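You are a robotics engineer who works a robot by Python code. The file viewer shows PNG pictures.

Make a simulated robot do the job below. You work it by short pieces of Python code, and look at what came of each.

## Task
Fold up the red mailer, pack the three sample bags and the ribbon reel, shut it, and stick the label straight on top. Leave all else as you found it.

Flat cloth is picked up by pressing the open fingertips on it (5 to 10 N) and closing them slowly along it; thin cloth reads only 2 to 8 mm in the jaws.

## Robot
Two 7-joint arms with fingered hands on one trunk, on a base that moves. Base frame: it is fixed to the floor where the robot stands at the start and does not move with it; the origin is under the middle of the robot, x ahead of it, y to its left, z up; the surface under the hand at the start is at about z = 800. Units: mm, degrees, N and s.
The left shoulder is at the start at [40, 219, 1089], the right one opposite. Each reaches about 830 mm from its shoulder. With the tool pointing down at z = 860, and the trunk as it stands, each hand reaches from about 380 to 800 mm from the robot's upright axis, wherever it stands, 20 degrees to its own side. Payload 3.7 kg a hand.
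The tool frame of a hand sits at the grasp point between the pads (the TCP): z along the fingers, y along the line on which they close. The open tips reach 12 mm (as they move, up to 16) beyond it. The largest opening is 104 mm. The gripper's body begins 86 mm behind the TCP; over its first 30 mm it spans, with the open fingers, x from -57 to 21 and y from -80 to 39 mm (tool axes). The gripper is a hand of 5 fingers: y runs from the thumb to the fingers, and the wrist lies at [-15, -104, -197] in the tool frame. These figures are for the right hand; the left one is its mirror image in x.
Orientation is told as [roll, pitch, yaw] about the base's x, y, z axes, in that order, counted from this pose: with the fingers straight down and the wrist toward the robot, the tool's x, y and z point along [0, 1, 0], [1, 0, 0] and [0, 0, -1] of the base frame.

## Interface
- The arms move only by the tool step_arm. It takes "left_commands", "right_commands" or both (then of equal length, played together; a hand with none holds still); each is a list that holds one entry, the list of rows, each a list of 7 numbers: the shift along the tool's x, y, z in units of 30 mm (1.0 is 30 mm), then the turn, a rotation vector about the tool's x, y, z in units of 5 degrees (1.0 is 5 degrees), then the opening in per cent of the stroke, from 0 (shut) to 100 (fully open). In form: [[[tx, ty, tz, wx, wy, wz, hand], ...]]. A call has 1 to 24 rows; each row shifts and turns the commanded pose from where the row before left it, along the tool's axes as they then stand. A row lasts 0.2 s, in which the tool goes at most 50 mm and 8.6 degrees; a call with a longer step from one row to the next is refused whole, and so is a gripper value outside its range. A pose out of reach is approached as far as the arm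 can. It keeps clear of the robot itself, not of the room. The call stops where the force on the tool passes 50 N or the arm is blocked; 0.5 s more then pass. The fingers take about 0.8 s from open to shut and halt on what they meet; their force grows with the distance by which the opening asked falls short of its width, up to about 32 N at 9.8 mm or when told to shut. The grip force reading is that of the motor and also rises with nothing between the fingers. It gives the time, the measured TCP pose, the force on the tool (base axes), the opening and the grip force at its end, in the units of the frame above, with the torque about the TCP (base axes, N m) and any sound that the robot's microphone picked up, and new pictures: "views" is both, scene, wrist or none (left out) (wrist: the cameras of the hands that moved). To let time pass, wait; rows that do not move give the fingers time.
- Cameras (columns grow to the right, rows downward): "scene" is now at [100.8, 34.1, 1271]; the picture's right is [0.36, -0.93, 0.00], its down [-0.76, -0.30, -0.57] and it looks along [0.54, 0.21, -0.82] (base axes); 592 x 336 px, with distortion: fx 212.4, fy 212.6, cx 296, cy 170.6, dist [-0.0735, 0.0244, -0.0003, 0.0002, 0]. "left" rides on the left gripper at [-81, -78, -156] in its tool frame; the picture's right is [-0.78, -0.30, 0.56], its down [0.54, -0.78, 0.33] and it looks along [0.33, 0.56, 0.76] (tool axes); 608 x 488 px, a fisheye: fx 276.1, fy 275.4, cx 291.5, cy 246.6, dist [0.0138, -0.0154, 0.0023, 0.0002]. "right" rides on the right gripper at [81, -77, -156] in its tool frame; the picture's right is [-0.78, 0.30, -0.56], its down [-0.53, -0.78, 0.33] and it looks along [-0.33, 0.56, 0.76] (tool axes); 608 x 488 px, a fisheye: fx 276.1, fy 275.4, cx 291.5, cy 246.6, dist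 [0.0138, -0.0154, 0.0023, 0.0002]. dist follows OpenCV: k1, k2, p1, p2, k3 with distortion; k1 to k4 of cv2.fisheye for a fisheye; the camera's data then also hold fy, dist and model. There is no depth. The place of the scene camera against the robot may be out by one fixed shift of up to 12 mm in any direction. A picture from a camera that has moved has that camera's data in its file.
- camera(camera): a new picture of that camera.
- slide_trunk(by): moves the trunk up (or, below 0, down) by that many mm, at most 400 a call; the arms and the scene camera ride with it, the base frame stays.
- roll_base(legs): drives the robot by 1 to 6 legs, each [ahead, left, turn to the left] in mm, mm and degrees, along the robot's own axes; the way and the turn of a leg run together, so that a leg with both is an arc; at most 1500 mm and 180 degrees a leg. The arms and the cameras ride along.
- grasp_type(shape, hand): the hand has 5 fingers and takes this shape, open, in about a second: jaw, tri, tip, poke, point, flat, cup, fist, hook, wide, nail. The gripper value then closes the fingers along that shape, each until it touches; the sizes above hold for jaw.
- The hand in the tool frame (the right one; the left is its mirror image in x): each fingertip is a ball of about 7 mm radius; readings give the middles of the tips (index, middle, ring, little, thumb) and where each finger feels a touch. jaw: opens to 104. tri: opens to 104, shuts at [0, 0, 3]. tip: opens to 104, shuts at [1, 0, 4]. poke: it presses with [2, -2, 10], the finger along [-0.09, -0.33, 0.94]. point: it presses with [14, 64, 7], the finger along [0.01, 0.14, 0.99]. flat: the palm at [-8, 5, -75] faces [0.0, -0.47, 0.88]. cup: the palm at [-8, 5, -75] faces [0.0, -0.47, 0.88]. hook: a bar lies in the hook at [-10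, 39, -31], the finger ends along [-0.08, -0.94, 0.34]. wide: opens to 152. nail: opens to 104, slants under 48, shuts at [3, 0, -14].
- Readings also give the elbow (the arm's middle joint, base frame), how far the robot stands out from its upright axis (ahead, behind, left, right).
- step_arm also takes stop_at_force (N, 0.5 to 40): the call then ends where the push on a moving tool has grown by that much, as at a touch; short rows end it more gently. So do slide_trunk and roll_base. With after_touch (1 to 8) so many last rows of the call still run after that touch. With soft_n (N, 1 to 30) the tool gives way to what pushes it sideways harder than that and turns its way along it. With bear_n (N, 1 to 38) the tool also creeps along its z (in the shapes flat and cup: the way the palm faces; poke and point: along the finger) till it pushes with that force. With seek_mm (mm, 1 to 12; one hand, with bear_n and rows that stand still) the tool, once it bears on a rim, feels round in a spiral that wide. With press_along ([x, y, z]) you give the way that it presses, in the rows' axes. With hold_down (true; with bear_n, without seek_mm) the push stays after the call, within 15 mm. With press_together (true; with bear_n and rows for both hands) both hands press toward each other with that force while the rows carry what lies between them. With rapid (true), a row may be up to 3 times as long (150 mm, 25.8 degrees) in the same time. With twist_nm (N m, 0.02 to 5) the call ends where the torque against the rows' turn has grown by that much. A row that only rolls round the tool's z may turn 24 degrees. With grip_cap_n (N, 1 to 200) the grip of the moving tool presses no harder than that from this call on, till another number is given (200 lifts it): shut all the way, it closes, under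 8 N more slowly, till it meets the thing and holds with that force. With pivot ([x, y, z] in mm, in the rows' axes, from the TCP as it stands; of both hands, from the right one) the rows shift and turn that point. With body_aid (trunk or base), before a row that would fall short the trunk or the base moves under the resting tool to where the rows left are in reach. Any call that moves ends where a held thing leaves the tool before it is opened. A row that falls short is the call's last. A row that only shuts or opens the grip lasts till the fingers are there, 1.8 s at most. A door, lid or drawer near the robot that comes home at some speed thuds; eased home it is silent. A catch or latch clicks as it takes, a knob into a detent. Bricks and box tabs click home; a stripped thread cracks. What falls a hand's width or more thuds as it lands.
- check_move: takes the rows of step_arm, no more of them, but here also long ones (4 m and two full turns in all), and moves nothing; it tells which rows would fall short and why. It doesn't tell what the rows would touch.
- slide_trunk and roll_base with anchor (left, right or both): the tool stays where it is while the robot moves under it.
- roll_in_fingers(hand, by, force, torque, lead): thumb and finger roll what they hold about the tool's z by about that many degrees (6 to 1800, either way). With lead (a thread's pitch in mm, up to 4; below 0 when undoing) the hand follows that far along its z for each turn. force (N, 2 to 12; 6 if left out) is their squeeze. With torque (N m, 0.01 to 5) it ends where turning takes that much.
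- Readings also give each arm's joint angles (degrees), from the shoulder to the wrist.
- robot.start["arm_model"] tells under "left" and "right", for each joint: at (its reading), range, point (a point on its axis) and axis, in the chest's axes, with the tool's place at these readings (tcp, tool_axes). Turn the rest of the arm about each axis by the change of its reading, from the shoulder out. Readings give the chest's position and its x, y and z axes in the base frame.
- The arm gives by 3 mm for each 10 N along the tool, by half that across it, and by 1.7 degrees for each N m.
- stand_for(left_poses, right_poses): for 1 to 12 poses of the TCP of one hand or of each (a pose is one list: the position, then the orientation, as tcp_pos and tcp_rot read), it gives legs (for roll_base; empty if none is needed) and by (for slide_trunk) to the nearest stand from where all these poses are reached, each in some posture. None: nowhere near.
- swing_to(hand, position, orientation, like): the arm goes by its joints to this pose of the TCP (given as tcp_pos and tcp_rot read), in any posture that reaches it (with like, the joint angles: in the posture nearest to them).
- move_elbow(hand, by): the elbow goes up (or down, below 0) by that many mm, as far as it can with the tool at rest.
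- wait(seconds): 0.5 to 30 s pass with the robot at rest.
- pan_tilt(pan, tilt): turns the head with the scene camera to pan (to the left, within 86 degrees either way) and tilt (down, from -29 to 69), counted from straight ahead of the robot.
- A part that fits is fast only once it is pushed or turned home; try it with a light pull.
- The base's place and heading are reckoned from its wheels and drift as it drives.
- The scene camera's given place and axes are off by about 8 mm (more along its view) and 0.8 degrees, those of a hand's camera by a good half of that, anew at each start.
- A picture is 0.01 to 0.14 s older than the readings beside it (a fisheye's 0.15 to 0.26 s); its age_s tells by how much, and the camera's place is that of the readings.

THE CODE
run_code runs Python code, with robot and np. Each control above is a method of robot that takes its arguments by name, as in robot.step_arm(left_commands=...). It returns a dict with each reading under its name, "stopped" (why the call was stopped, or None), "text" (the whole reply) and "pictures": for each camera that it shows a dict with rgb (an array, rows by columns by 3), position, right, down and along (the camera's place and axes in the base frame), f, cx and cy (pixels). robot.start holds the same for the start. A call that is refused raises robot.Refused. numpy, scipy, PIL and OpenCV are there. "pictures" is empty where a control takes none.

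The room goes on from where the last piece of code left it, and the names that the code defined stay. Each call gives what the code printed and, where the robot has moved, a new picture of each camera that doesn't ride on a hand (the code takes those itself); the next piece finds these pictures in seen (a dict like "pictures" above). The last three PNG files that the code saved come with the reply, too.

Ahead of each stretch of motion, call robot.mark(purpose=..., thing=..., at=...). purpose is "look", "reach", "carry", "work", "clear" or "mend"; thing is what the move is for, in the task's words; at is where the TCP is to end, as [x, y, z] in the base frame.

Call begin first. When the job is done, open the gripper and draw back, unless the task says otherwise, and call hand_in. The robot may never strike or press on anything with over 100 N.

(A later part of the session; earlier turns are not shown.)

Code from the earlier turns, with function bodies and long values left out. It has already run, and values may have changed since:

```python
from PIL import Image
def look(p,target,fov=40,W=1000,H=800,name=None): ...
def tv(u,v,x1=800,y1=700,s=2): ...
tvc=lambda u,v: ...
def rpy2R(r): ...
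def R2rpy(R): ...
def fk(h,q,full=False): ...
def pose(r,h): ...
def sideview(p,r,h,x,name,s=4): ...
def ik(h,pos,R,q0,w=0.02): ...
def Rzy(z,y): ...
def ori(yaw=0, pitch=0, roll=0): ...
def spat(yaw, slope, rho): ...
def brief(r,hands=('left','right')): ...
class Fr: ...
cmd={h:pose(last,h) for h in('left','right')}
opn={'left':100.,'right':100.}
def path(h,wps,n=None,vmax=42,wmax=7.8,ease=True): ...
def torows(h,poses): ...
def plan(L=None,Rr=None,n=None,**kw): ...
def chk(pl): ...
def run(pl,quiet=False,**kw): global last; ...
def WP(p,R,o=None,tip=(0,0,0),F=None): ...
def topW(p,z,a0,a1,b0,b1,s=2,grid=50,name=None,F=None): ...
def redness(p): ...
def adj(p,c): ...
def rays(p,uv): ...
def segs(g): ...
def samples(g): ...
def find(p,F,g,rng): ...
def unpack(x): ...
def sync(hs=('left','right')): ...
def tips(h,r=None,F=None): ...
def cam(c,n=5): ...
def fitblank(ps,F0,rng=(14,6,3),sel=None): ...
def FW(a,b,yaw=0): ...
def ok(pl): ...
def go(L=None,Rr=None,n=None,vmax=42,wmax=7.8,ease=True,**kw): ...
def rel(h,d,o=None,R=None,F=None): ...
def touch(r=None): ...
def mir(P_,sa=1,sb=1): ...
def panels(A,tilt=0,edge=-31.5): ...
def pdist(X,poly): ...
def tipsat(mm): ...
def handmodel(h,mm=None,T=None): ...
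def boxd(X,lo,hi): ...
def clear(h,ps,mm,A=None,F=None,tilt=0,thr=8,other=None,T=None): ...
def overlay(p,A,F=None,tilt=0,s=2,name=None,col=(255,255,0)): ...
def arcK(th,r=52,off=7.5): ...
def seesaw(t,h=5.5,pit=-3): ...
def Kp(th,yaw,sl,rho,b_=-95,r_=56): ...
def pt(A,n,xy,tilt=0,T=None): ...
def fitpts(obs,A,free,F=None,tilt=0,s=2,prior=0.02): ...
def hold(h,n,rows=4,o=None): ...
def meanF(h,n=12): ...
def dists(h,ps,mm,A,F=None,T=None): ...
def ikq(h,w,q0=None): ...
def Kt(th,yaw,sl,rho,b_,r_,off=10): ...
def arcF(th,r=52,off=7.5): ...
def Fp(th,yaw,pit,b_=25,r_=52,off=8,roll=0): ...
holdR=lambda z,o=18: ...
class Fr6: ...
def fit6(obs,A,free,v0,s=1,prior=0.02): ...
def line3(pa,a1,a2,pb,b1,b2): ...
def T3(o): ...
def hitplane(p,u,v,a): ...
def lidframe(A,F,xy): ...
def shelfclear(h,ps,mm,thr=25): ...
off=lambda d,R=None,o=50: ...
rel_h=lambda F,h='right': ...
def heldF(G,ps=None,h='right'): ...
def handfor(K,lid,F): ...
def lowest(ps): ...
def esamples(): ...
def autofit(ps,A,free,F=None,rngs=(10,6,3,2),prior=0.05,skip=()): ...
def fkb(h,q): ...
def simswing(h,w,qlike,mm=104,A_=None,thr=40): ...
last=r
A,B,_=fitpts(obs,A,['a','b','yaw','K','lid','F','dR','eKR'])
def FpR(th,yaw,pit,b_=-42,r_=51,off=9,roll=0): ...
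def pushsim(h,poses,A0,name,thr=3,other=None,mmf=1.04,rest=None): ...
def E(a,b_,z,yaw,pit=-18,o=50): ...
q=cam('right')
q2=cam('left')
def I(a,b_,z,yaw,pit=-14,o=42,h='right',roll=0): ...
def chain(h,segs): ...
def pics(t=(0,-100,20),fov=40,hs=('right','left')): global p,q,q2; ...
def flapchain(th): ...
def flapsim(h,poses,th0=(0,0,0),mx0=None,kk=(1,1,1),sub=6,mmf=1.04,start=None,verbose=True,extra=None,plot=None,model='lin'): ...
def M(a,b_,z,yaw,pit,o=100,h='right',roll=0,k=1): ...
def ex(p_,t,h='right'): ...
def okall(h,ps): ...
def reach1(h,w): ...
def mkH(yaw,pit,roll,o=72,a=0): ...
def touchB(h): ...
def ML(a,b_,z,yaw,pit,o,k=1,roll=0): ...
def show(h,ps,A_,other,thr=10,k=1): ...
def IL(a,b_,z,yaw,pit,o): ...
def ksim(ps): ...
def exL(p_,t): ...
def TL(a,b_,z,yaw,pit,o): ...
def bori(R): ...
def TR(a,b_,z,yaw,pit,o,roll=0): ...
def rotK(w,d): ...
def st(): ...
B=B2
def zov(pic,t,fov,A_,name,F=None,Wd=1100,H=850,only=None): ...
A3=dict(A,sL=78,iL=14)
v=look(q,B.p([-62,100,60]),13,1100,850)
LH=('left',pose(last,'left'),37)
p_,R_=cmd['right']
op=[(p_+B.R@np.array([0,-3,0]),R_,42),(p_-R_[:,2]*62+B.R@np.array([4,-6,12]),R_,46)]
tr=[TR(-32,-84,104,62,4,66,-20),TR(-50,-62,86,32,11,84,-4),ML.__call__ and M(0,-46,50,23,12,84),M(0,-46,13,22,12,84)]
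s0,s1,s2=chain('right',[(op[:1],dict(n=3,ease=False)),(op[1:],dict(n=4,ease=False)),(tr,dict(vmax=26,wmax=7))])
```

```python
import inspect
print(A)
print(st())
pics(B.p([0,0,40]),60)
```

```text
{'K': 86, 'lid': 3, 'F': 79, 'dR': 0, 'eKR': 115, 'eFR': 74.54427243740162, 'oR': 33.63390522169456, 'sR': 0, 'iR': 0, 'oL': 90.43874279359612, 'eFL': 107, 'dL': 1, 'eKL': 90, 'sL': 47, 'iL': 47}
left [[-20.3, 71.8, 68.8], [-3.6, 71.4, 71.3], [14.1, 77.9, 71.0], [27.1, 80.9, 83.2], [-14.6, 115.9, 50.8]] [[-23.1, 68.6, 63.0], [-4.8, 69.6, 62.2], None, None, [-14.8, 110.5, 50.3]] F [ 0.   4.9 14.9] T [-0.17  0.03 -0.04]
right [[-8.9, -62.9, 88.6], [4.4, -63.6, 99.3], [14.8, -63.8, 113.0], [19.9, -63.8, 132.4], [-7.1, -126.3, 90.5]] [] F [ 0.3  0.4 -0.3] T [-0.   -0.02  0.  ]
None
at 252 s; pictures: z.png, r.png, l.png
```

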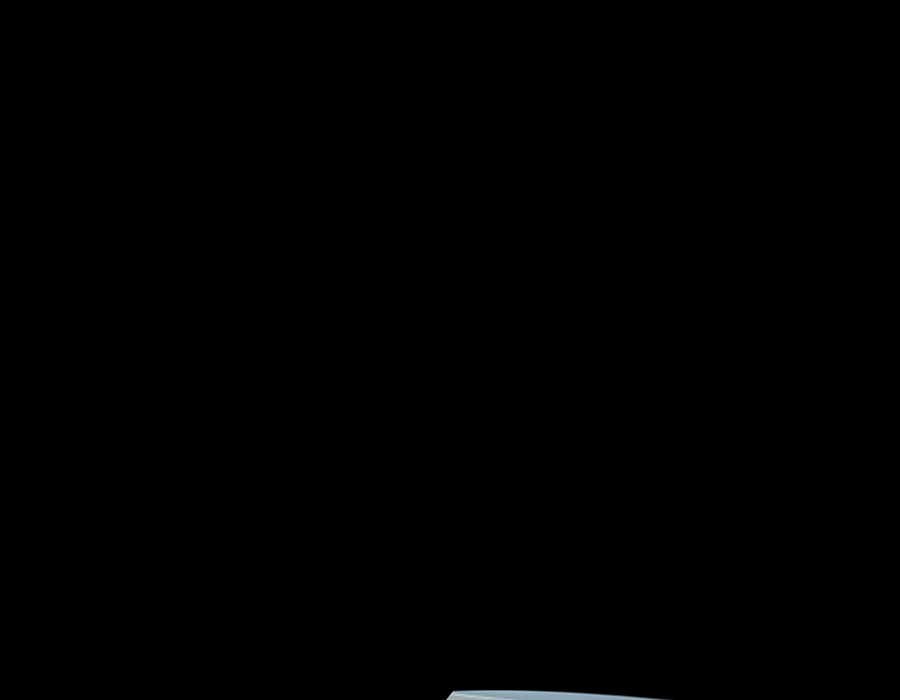

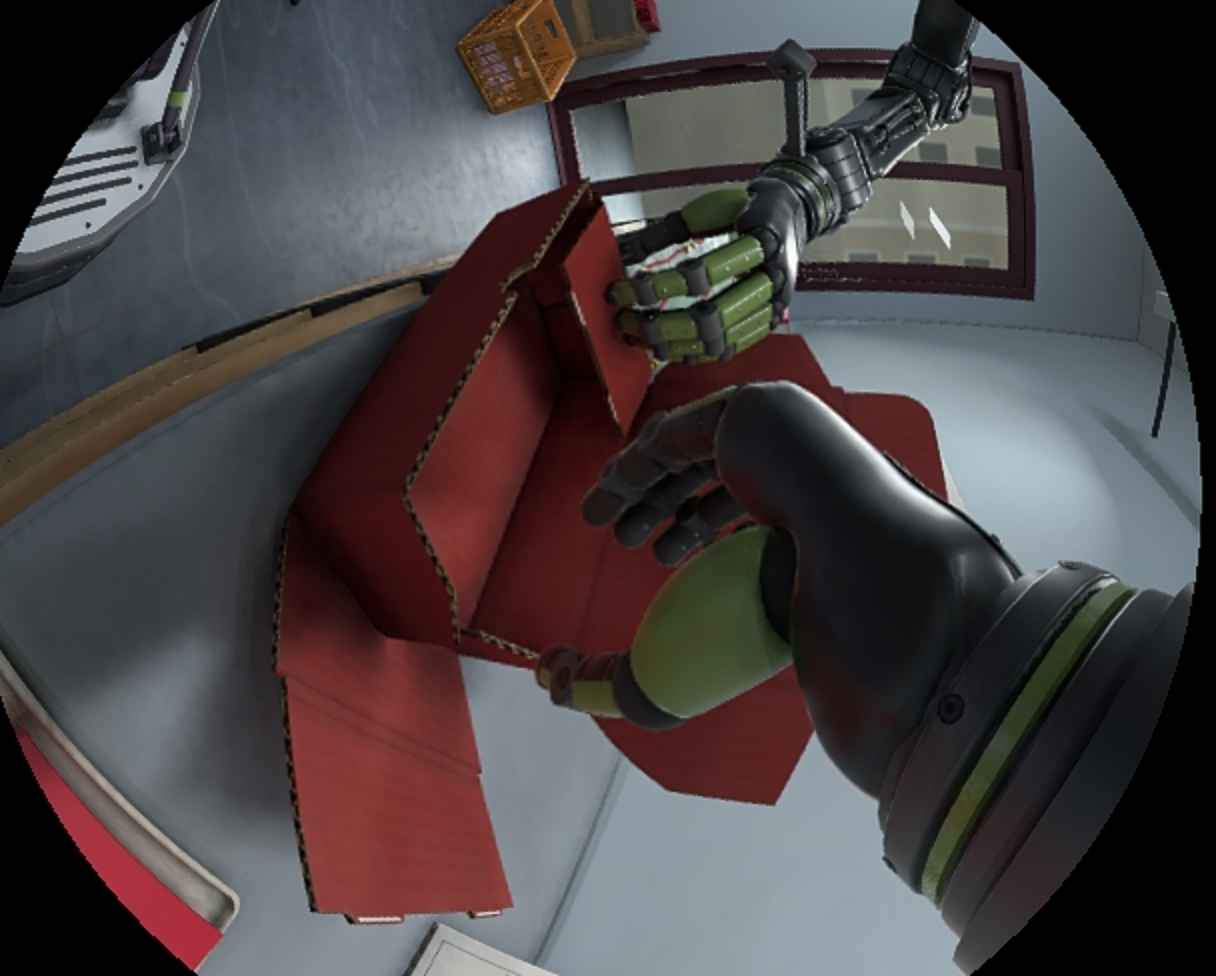

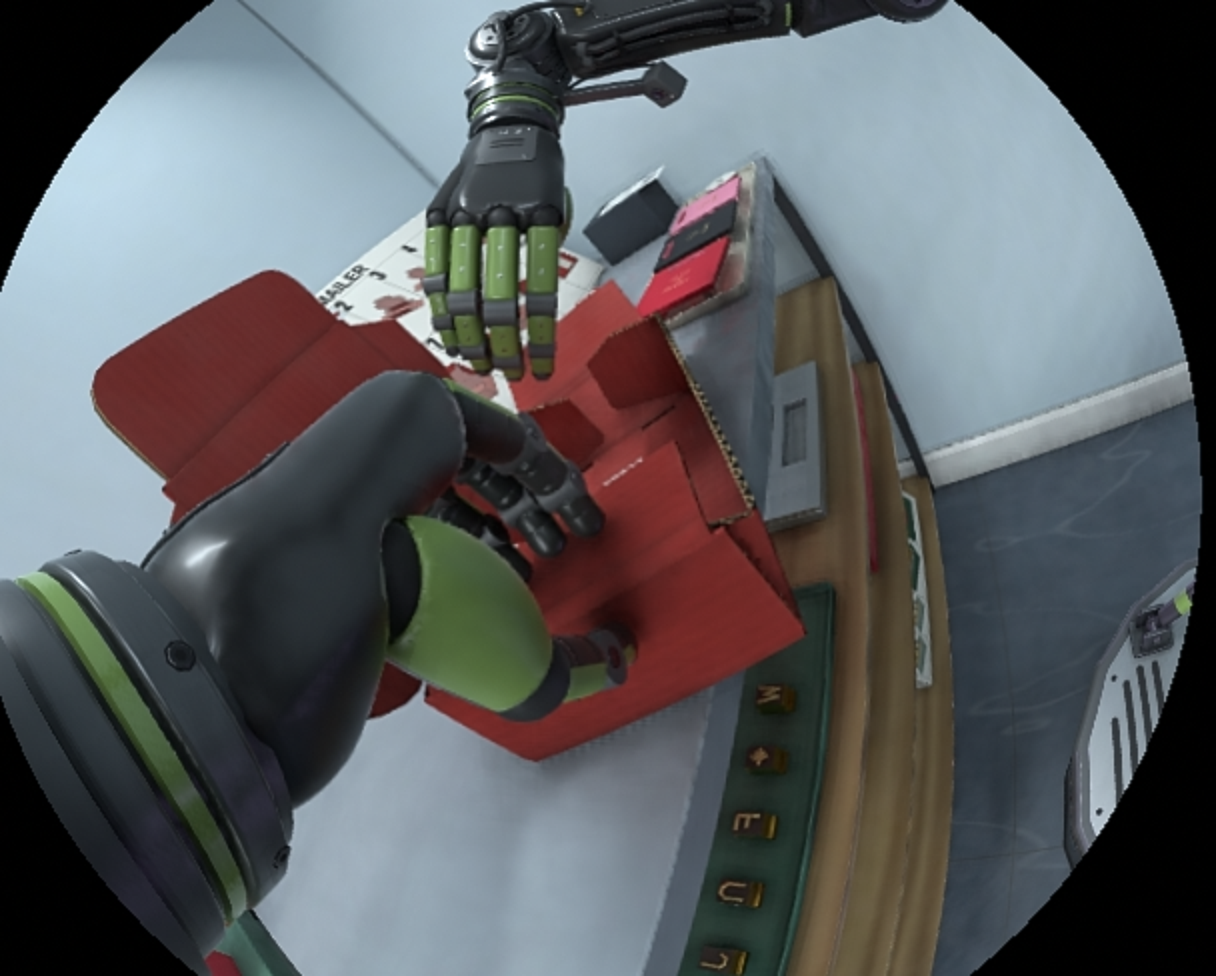

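```python
pics((0,0,40),60)
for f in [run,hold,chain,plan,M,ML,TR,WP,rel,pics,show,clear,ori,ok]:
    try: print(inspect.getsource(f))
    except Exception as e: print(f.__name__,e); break
print(type(s2), len(s2))
try:
    print(s2[0] if isinstance(s2,(list,tuple)) else s2.keys())
except Exception as e: print(e)
print(cmd, opn)
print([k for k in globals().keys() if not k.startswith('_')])
```

```text
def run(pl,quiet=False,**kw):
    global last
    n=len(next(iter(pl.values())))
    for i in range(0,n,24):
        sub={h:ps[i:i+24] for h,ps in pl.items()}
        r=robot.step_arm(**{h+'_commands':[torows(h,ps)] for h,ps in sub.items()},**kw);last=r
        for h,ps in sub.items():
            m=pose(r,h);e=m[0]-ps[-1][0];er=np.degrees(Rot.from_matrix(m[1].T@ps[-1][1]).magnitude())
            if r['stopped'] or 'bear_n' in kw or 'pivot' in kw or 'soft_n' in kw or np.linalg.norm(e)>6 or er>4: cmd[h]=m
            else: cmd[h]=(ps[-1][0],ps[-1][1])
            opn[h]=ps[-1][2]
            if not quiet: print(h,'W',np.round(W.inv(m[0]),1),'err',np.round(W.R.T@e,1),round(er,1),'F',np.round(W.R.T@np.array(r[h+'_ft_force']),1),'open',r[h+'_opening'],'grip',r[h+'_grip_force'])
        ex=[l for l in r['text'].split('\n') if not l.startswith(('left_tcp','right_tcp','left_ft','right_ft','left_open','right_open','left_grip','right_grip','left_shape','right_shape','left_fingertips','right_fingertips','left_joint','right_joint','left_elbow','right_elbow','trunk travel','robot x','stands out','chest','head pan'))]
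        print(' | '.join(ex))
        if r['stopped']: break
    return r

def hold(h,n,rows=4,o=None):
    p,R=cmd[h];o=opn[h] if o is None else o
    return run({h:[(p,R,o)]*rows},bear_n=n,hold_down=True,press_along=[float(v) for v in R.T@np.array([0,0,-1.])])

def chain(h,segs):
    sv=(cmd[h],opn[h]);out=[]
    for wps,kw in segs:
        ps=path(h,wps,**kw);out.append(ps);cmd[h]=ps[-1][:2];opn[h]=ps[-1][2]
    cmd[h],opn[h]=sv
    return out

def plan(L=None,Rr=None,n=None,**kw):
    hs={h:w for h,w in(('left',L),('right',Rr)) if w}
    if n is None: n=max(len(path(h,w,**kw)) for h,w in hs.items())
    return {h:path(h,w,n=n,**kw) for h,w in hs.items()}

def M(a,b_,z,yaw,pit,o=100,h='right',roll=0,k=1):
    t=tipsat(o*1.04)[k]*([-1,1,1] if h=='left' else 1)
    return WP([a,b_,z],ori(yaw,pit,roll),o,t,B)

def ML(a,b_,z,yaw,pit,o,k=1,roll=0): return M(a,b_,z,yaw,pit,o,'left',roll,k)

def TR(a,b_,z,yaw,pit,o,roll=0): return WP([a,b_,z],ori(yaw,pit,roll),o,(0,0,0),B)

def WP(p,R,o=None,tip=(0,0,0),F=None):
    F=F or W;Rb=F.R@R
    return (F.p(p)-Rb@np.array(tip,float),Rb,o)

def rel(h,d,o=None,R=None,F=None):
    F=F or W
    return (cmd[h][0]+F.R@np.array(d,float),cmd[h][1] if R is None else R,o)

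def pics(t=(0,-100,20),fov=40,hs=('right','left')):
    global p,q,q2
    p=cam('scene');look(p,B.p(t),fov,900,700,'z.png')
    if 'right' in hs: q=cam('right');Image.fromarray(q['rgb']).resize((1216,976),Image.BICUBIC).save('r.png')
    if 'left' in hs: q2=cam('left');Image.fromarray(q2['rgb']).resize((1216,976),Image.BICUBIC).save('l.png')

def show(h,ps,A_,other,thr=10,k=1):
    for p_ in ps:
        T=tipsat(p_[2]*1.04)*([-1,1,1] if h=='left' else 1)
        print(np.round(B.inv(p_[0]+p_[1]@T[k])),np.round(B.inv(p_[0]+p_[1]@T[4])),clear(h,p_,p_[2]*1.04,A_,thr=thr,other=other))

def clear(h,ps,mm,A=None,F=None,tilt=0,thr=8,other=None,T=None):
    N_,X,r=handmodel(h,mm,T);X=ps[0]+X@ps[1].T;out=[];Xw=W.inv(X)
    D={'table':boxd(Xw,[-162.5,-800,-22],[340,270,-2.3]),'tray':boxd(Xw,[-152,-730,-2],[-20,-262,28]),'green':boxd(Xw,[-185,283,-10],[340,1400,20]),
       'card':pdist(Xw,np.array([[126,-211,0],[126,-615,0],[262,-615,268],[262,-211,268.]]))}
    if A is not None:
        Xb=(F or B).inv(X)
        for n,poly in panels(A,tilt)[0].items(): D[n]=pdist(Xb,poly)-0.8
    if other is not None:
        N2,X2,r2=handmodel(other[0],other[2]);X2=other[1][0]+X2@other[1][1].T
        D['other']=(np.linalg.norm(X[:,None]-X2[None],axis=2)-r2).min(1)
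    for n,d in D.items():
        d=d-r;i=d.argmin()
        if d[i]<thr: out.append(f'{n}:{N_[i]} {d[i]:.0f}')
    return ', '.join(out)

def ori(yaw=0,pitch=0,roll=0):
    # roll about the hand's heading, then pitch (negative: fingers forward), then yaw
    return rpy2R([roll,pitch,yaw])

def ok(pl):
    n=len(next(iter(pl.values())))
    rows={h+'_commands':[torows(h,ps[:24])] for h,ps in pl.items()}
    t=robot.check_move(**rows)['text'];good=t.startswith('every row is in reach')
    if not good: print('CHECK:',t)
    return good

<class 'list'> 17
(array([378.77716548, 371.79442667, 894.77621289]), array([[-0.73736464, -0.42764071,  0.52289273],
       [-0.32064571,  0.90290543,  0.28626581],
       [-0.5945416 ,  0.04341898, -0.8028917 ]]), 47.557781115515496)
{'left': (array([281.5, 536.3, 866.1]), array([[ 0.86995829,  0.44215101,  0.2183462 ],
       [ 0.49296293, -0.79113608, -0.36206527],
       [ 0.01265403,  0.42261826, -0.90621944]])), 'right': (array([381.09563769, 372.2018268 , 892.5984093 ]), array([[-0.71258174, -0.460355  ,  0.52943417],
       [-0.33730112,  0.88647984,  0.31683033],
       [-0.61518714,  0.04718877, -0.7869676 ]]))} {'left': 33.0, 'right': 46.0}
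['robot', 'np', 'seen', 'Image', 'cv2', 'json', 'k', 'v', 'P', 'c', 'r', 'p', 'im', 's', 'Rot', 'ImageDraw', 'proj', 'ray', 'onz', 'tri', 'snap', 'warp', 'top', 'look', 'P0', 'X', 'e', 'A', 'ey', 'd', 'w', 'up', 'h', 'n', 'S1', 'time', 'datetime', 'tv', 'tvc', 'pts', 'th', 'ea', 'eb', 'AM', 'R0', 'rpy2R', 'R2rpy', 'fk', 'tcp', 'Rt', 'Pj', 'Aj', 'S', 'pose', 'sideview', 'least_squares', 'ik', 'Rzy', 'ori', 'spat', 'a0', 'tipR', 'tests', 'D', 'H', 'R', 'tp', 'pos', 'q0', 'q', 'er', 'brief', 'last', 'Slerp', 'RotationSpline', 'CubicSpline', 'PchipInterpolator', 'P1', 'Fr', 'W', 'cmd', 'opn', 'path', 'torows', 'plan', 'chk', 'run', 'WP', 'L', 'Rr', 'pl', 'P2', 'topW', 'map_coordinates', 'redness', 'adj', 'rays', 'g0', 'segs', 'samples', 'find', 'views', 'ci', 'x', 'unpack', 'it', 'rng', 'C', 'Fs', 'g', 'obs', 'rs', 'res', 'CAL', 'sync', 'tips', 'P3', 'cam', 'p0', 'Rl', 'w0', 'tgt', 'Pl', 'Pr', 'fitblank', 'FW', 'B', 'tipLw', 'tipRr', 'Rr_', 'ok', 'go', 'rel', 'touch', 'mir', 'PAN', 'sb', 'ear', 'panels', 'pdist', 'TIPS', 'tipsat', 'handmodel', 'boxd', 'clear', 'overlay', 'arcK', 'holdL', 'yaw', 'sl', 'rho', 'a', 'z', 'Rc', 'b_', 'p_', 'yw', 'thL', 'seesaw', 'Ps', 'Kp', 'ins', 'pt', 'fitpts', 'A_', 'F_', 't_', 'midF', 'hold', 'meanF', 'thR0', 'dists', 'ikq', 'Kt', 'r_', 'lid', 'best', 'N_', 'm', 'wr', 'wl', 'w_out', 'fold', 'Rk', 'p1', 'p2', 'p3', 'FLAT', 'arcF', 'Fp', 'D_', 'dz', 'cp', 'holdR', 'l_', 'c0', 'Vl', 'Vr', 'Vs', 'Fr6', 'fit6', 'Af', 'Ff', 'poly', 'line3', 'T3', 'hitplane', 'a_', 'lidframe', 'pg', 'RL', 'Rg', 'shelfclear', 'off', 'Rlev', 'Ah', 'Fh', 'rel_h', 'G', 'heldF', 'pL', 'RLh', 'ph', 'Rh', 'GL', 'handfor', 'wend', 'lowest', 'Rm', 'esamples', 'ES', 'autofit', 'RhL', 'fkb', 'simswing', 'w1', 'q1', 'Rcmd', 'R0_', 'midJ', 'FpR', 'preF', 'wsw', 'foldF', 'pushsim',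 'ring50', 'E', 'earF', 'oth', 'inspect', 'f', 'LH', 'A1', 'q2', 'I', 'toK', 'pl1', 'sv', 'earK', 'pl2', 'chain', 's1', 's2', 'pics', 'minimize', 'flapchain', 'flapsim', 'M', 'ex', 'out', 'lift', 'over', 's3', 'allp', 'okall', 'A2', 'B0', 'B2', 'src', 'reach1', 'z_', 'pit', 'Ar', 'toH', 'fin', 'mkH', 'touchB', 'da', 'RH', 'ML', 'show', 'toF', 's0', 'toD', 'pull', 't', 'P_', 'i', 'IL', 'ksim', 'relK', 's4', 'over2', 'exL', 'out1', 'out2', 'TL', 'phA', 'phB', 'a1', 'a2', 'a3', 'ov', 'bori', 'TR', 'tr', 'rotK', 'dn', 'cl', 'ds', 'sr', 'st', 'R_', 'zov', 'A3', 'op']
at 252 s; pictures: z.png, r.png, l.png
```

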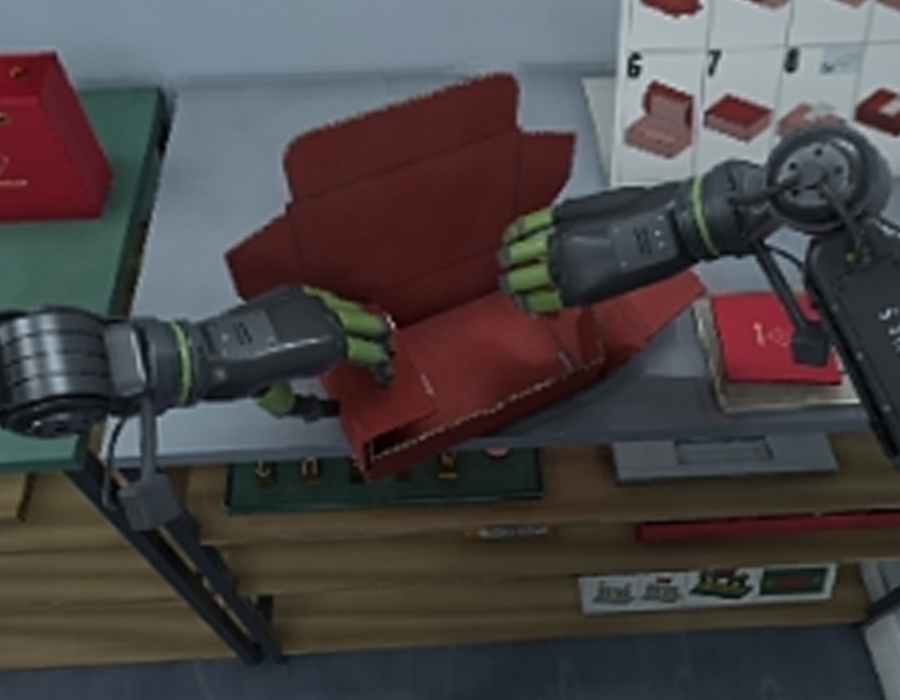

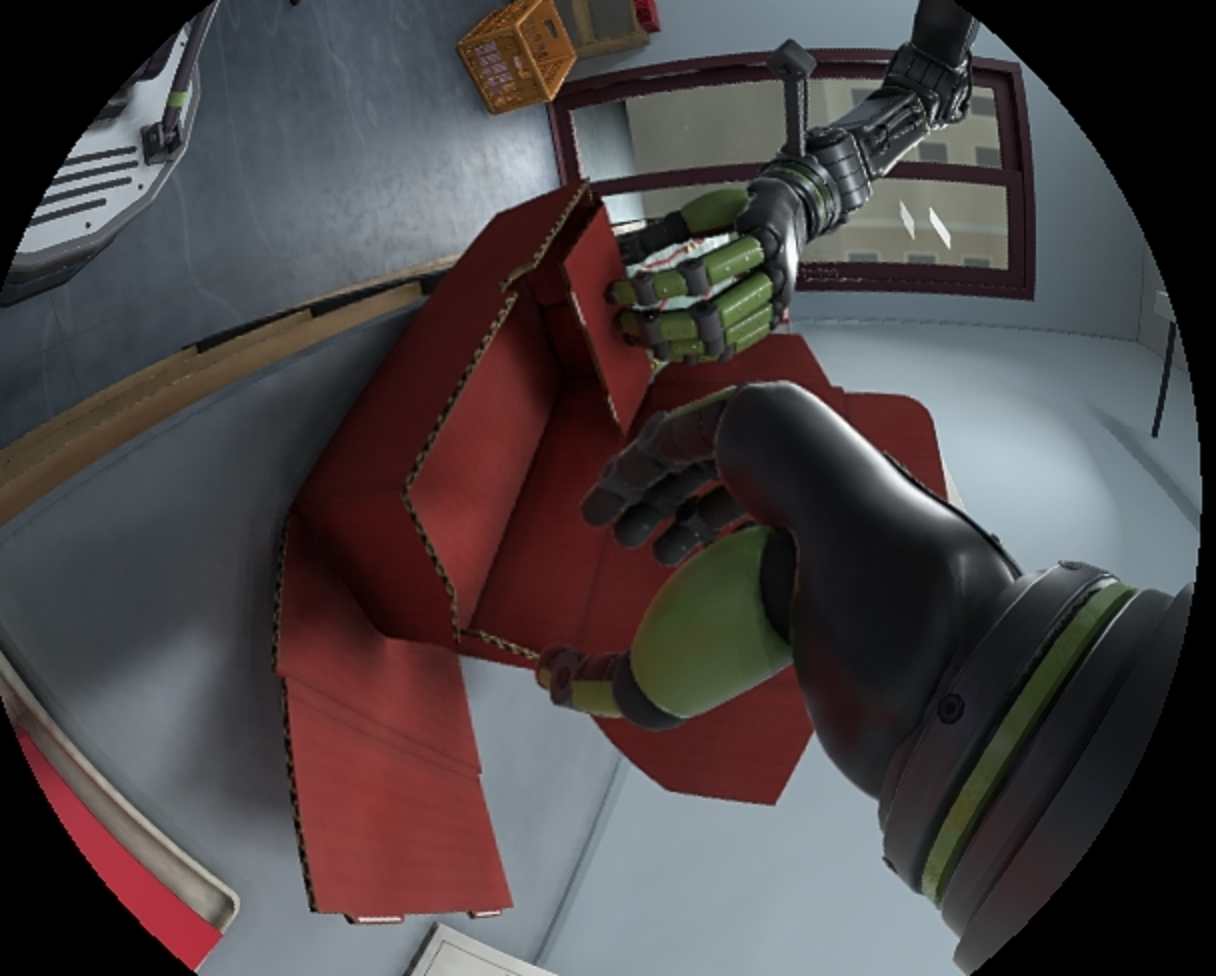

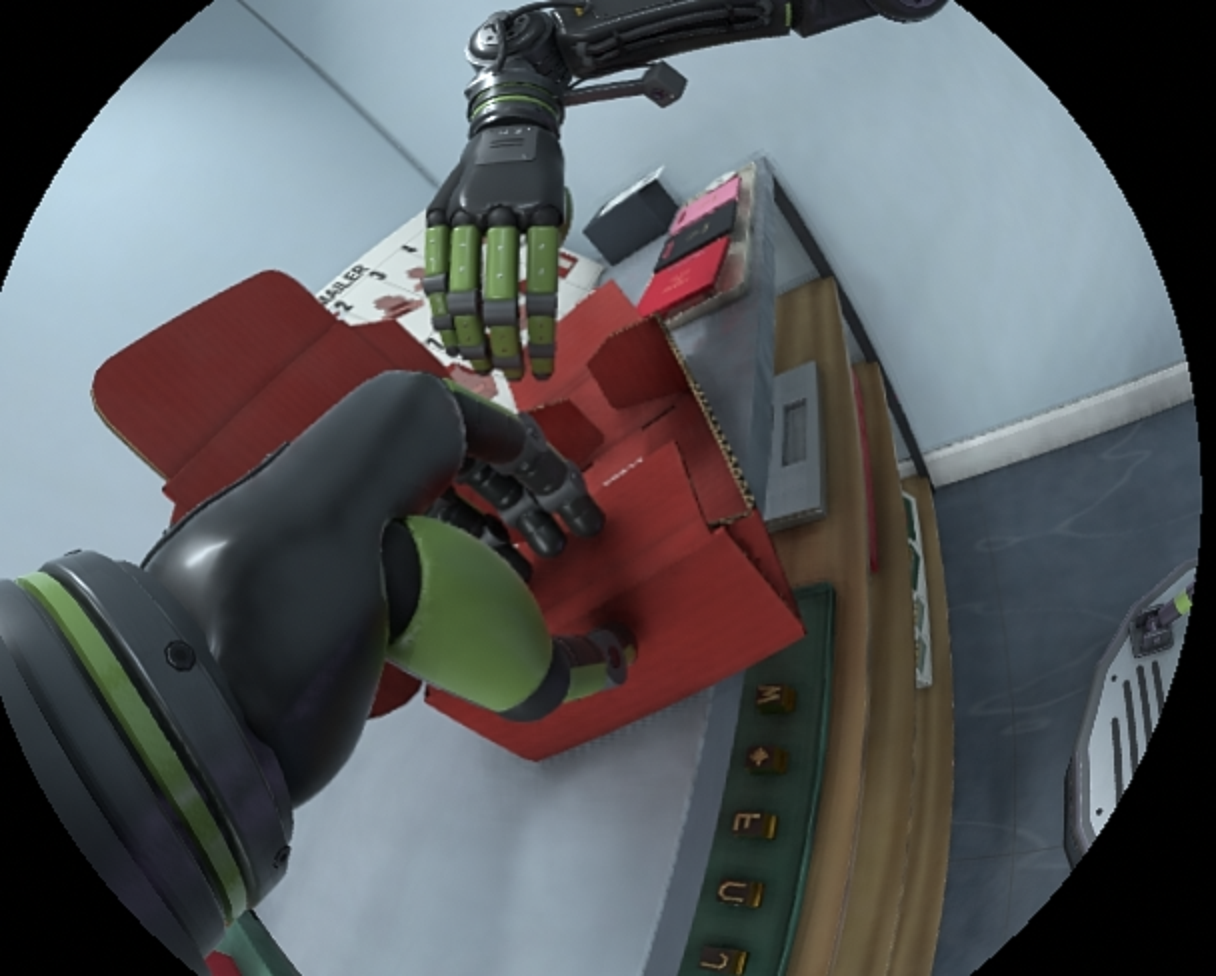

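```python
A['eKR']=85
print(np.round(B.R.T@(pose(last,'right')[0]-cmd['right'][0]),1))
tr=[TR(-32,-84,104,62,4,66,-20),TR(-50,-62,86,32,11,84,-4),M(0,-46,50,23,12,84),M(0,-46,13,22,12,84)]
s2=path('right',tr,vmax=26,wmax=7)
LH=('left',pose(last,'left'),37*1.04)
show('right',s2,A,LH,thr=12)
print(ok({'right':s2}))
```

```text
[-1.   1.8  4.9]
[  5. -65.  96.] [  -9. -128.   88.] 
[  3. -62.  99.] [ -17. -127.   92.] 
[  1. -60. 101.] [ -25. -127.   96.] 
[ -0. -58. 102.] [ -33. -126.   99.] 
[ -1. -56. 102.] [ -41. -124.  102.] 
[ -2. -54. 101.] [ -48. -122.  104.] 
[ -3. -53. 100.] [ -56. -119.  105.] 
[ -4. -51.  98.] [ -64. -116.  104.] 
[ -4. -50.  94.] [ -71. -111.  103.] 
[ -4. -48.  90.] [ -78. -105.  101.] 
[ -4. -47.  85.] [ -84. -100.   99.] 
[ -4. -46.  78.] [-90. -94.  96.] 
[ -2. -46.  72.] [-93. -87.  93.] 
[ -1. -45.  60.] [-95. -79.  82.] 
[ -0. -46.  45.] [-95. -74.  68.] F:thb 10
[ -0. -46.  24.] [-96. -73.  47.] F:thb 4
[ -0. -46.  13.] [-96. -73.  36.] table:mid 8, base:mid 6, F:thb 0
True
at 252 s; pictures: scene
```

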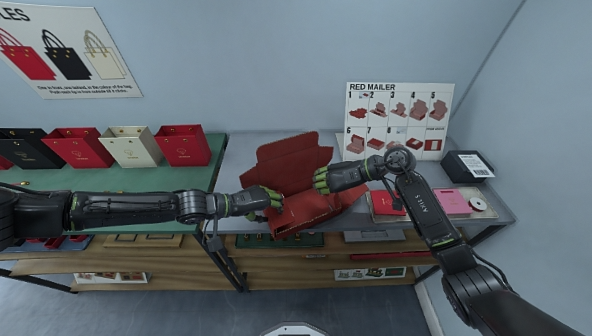

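```python
sync(('right',))
tr=[TR(-32,-84,104,62,4,66,-20),TR(-50,-62,86,32,11,84,-4),M(0,-46,50,23,12,84),M(0,-46,11,22,12,84)]
s2=path('right',tr,vmax=26,wmax=7)
if ok({'right':s2}):
    robot.mark(purpose='reach',thing='red mailer (hold its base down, thumb at the front wall)',at=[float(v) for v in s2[-1][0]])
    run({'right':s2})
    st()
    pics((0,0,40),50)
```

```text
right W [-122.5  -97.6   22.6] err [ 0.  -2.  -3.1] 0.2 F [-0.1  0.   0.1] open 87.4 grip 0.0
time: 255.8 | left_still pressing with: 14 | left_touch: [[-9.4, 24.2, 10.2], [9.0, 24.7, 10.9], [31.5, 19.6, 8.1], -, [0.6, -16.6, 5.1]] | right joints allow a turn about the tool's z of: [10.0, -100.0]
left [[-20.3, 71.6, 69.4], [-3.5, 71.6, 71.1], [14.1, 78.0, 70.8], [27.1, 81.1, 83.1], [-13.7, 115.2, 51.3]] [[-23.4, 69.7, 63.1], [-5.0, 69.0, 62.9], [17.4, 74.9, 63.6], None, [-13.4, 108.8, 50.4]] F [ 0.5  5.1 13.3] T [-0.2  -0.04  0.02]
right [[-6.0, -32.2, 8.2], [-1.4, -48.7, 8.3], [6.5, -63.0, 12.1], [15.6, -76.3, 26.9], [-97.6, -74.8, 30.8]] [] F [-0.1  0.   0.1] T [0.02 0.01 0.01]
at 256 s; pictures: scene, z.png, r.png, l.png
```

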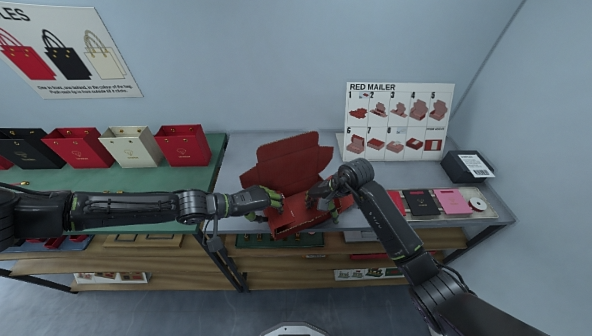

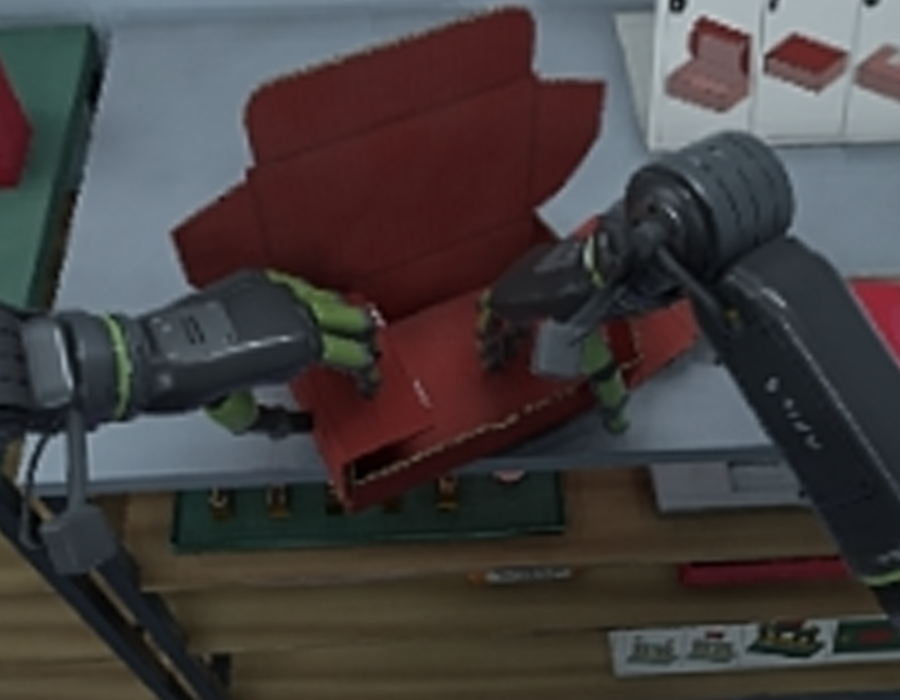

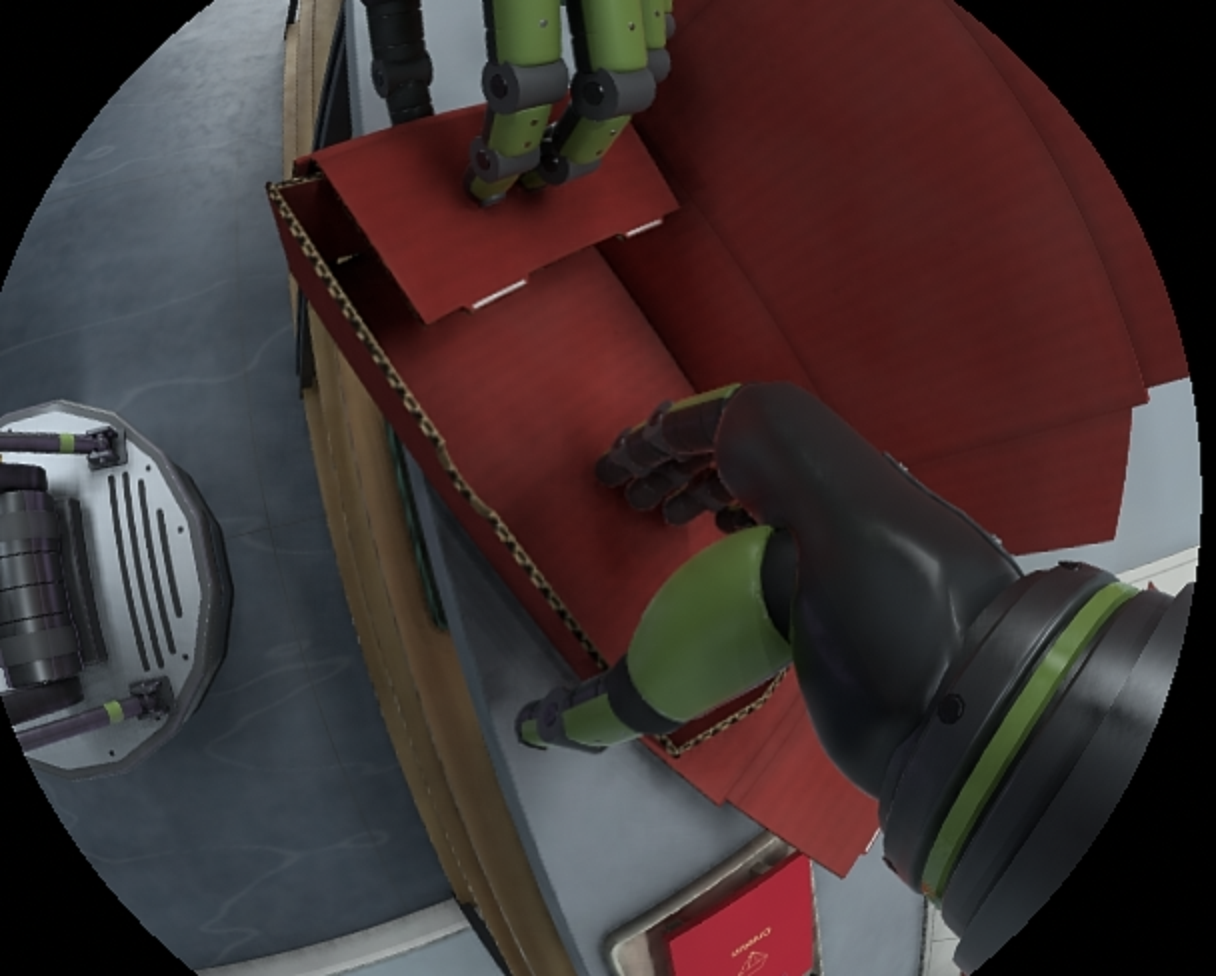

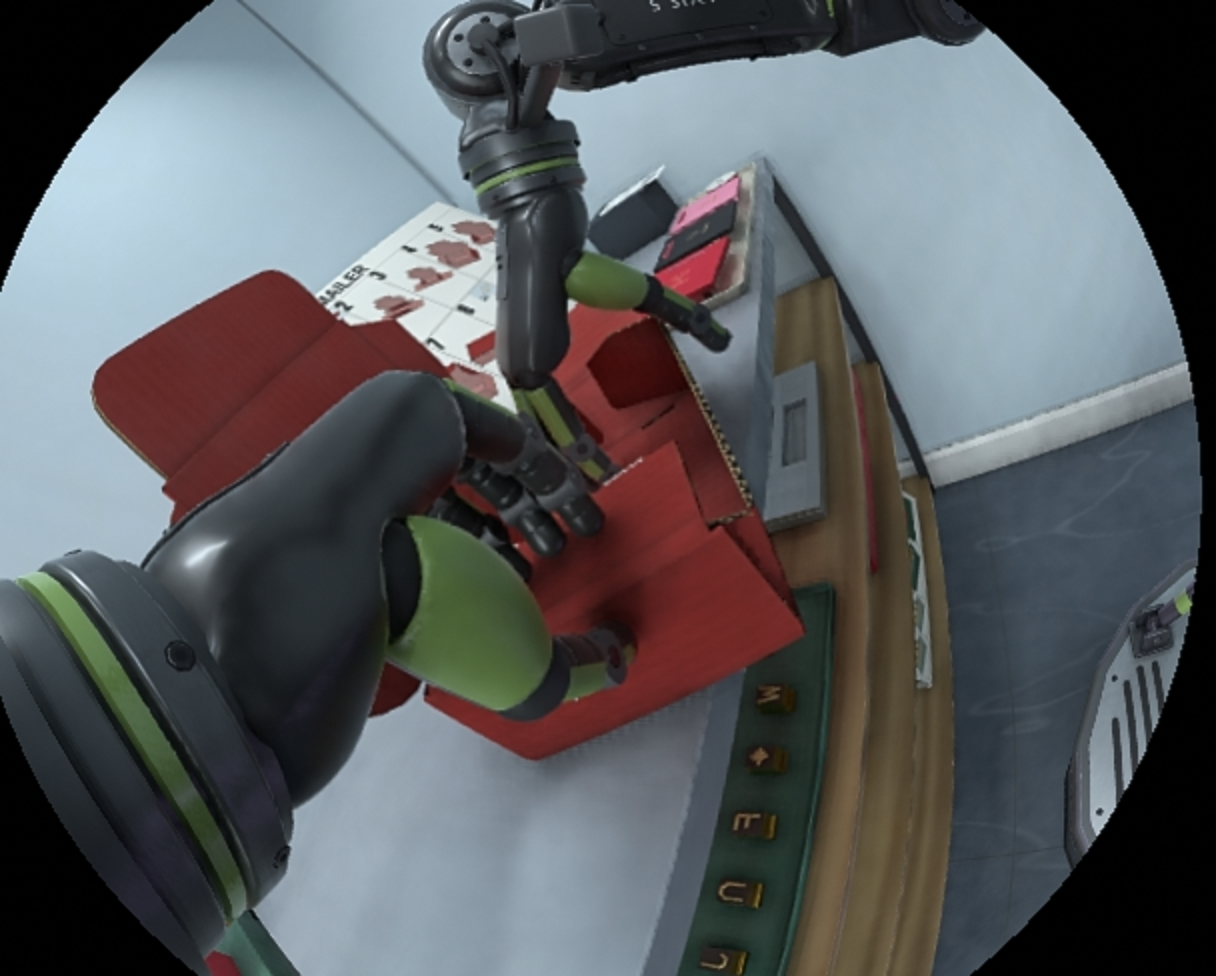

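```python
sync(('right',))
robot.mark(purpose='work',thing='red mailer (hold the base down)',at=[float(v) for v in cmd['right'][0]])
hold('right',18,rows=4)
st()
pics((0,60,40),35)
zov(q,(-20,90,45),45,A,'zq.png')
```

```text
right W [-120.5  -97.1   19.6] err [ 2.   0.5 -3. ] 2.0 F [-3.1 -1.7 17. ] open 85.5 grip 0.1
time: 257.1 | left_mean force: [-0.89, 3.7, 12.67] | left_still pressing with: 14 | left_touch: [[-10.1, 25.0, 10.6], [9.1, 24.8, 10.7], [32.3, 19.1, 7.2], -, [-0.1, -16.5, 4.3]] | right_mean force: [-1.82, -1.71, 12.32] | right_still pressing with: 18 | right_touch: [[9.9, 54.3, 10.8], [-8.1, 49.4, 11.5], -, -, -] | right joints allow a turn about the tool's z of: [10.0, -100.0]
left [[-20.4, 71.6, 69.2], [-3.6, 71.6, 71.0], [14.0, 78.1, 70.7], [26.9, 81.2, 83.0], [-13.8, 115.2, 51.1]] [[-24.2, 68.8, 62.8], [-5.0, 69.1, 63.0], [18.2, 75.8, 64.1], None, [-14.2, 109.1, 51.0]] F [ 1.1  4.  13.6] T [-0.22 -0.    0.02]
right [[-5.9, -32.9, 6.5], [-0.9, -49.1, 7.4], [8.9, -63.1, 10.9], [17.4, -76.5, 25.9], [-95.8, -75.3, 26.0]] [[-3.6, -27.8, -0.5], [-1.4, -46.3, -0.3], None, None, None] F [-3.5 -0.3 17. ] T [ 0.31 -0.65  0.02]
at 257 s; pictures: scene, r.png, l.png, zq.png
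```

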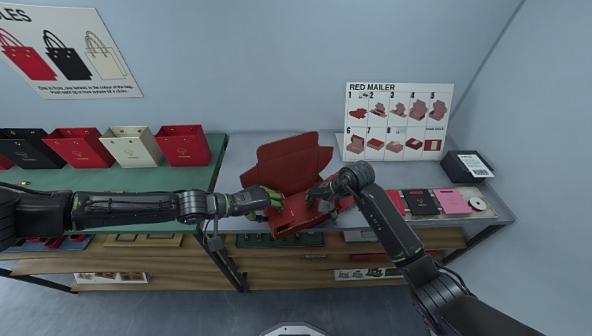

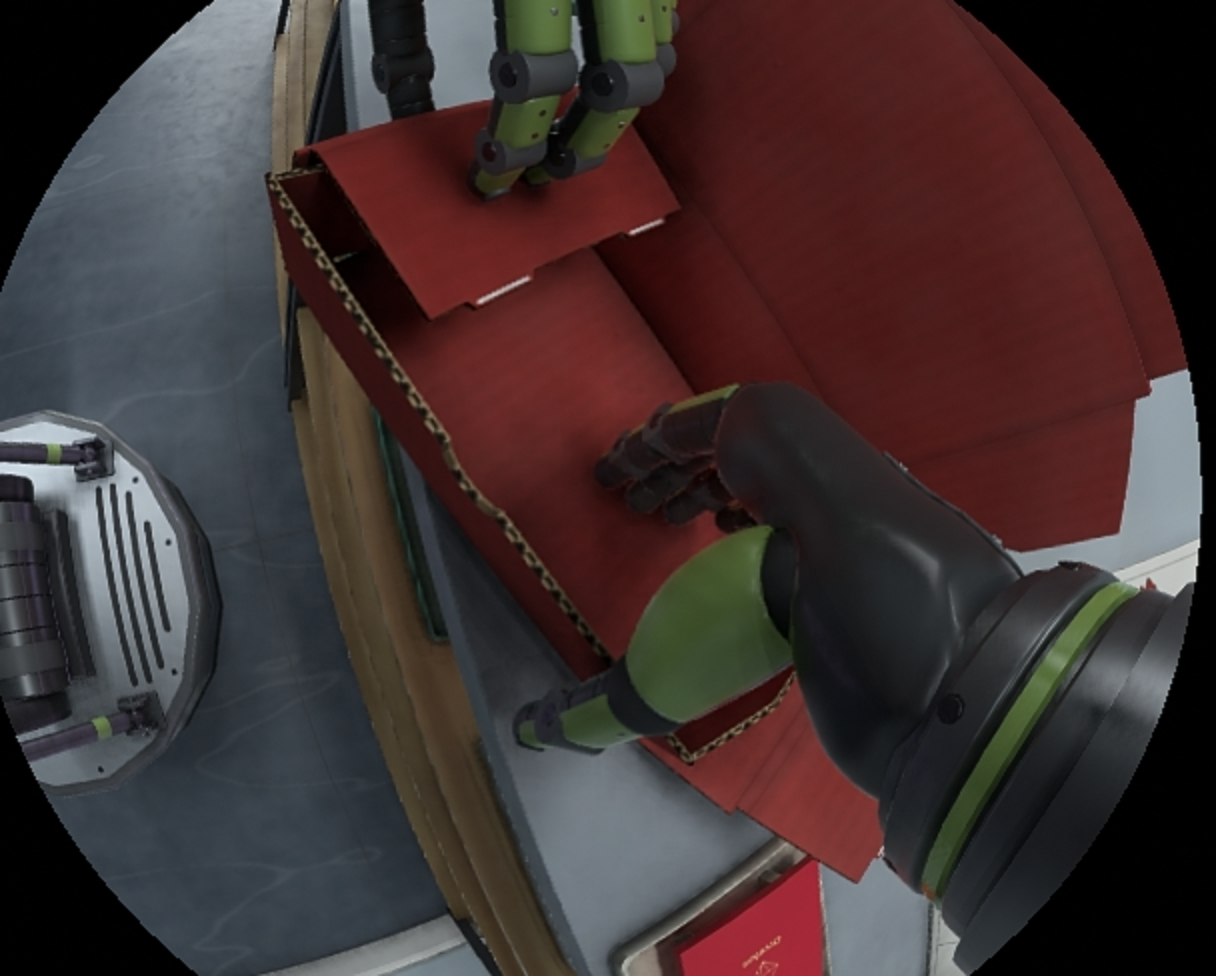

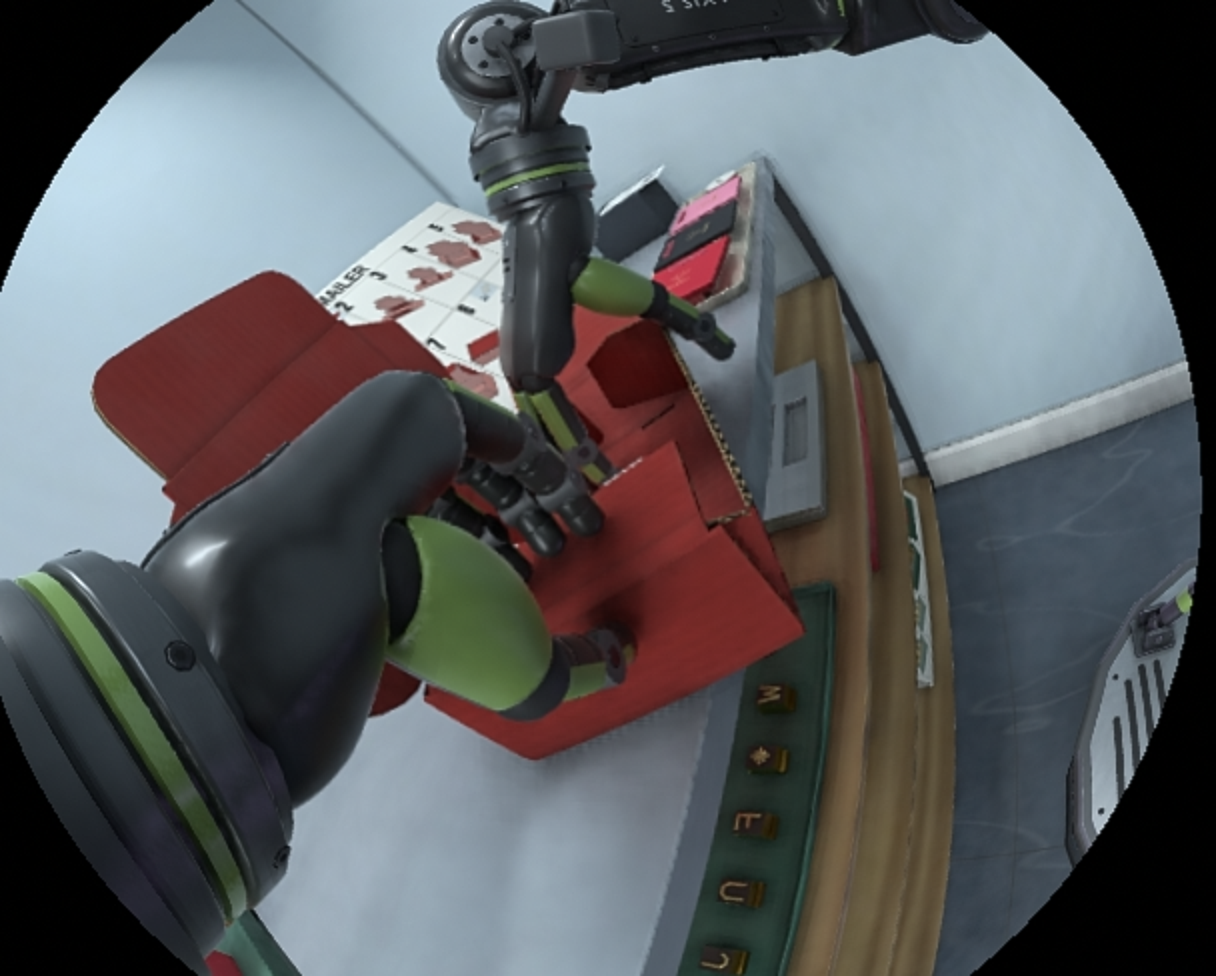

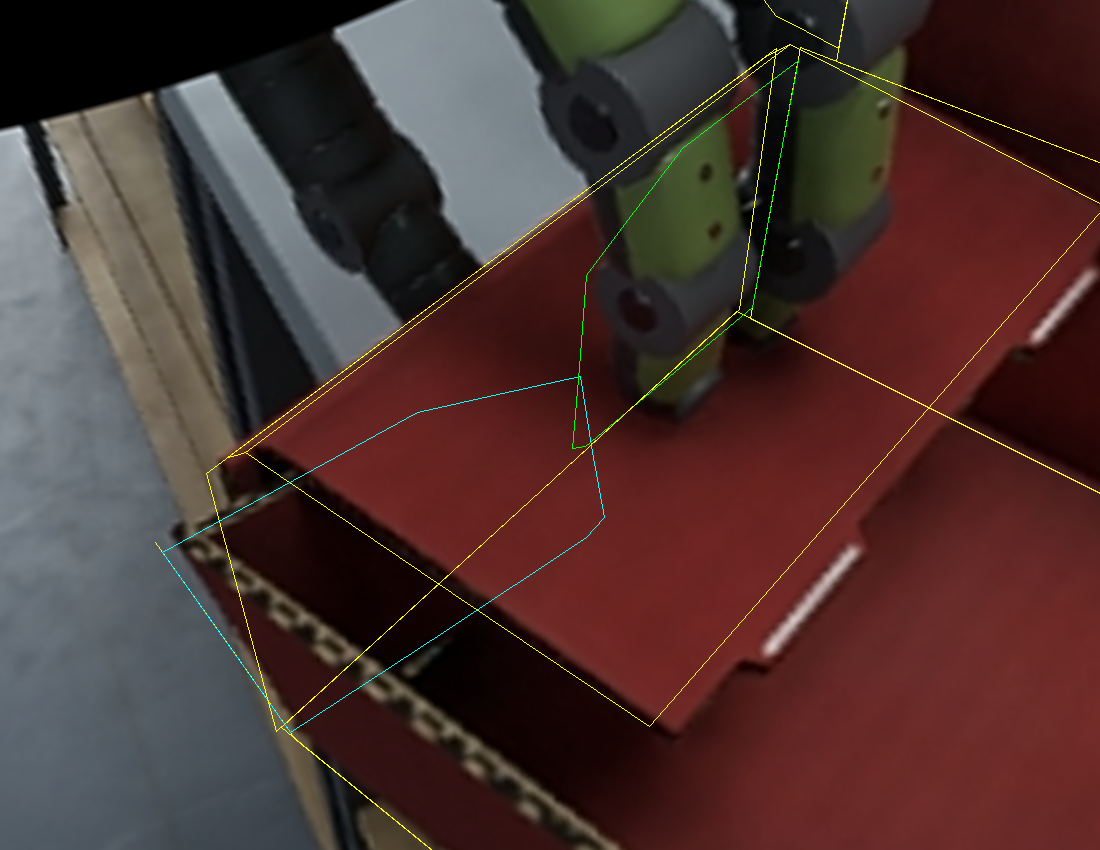

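```python
robot.mark(purpose='work',thing='red mailer (ease the left inner wall off the front ear)',at=[float(v) for v in cmd['left'][0]])
p_,R_=cmd['left']
run({'left':[(p_,R_,opn['left'])]*4},bear_n=5,press_along=[float(v) for v in R_.T@np.array([0,0,-1.])])
st()
pics((0,60,40),35)
zov(q,(-20,90,45),45,A,'zq.png')
```

```text
left W [-149.1   54.3   62.5] err [ 0.  -1.8 -0.4] 0.1 F [-0.7  2.7  6.1] open 35.8 grip 4.9
time: 258.4 | left_mean force: [0.13, 2.14, 7.51] | left_touch: [[-9.7, 25.3, 11.4], [9.2, 25.1, 12.0], -, -, [0.7, -16.6, 5.0]] | right_mean force: [-4.37, -2.85, 17.37] | right_still pressing with: 18 | right_touch: [[8.9, 56.6, 9.8], [-8.2, 49.1, 10.2], -, -, [-1.0, -39.4, -33.6]] | left joints allow a turn about the tool's z of: [270.0, 0.0]
left [[-20.0, 70.7, 68.6], [-1.8, 68.6, 70.0], [14.3, 76.2, 71.1], [27.3, 79.3, 83.3], [-14.0, 114.7, 50.3]] [[-23.5, 66.4, 62.7], [-4.6, 66.4, 62.3], None, None, [-13.2, 107.1, 51.0]] F [0.4 2.8 6.1] T [-0.15  0.05  0.04]
right [[-2.4, -32.4, 6.0], [0.1, -49.0, 8.0], [9.1, -63.7, 10.6], [17.6, -77.1, 25.6], [-95.7, -75.7, 25.6]] [[-0.7, -28.3, -0.3], [-1.2, -47.0, 0.7], None, None, [-77.9, -69.5, 59.1]] F [-5.3 -1.2 18.7] T [ 0.21 -0.74 -0.02]
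at 258 s; pictures: scene, r.png, l.png, zq.png
```

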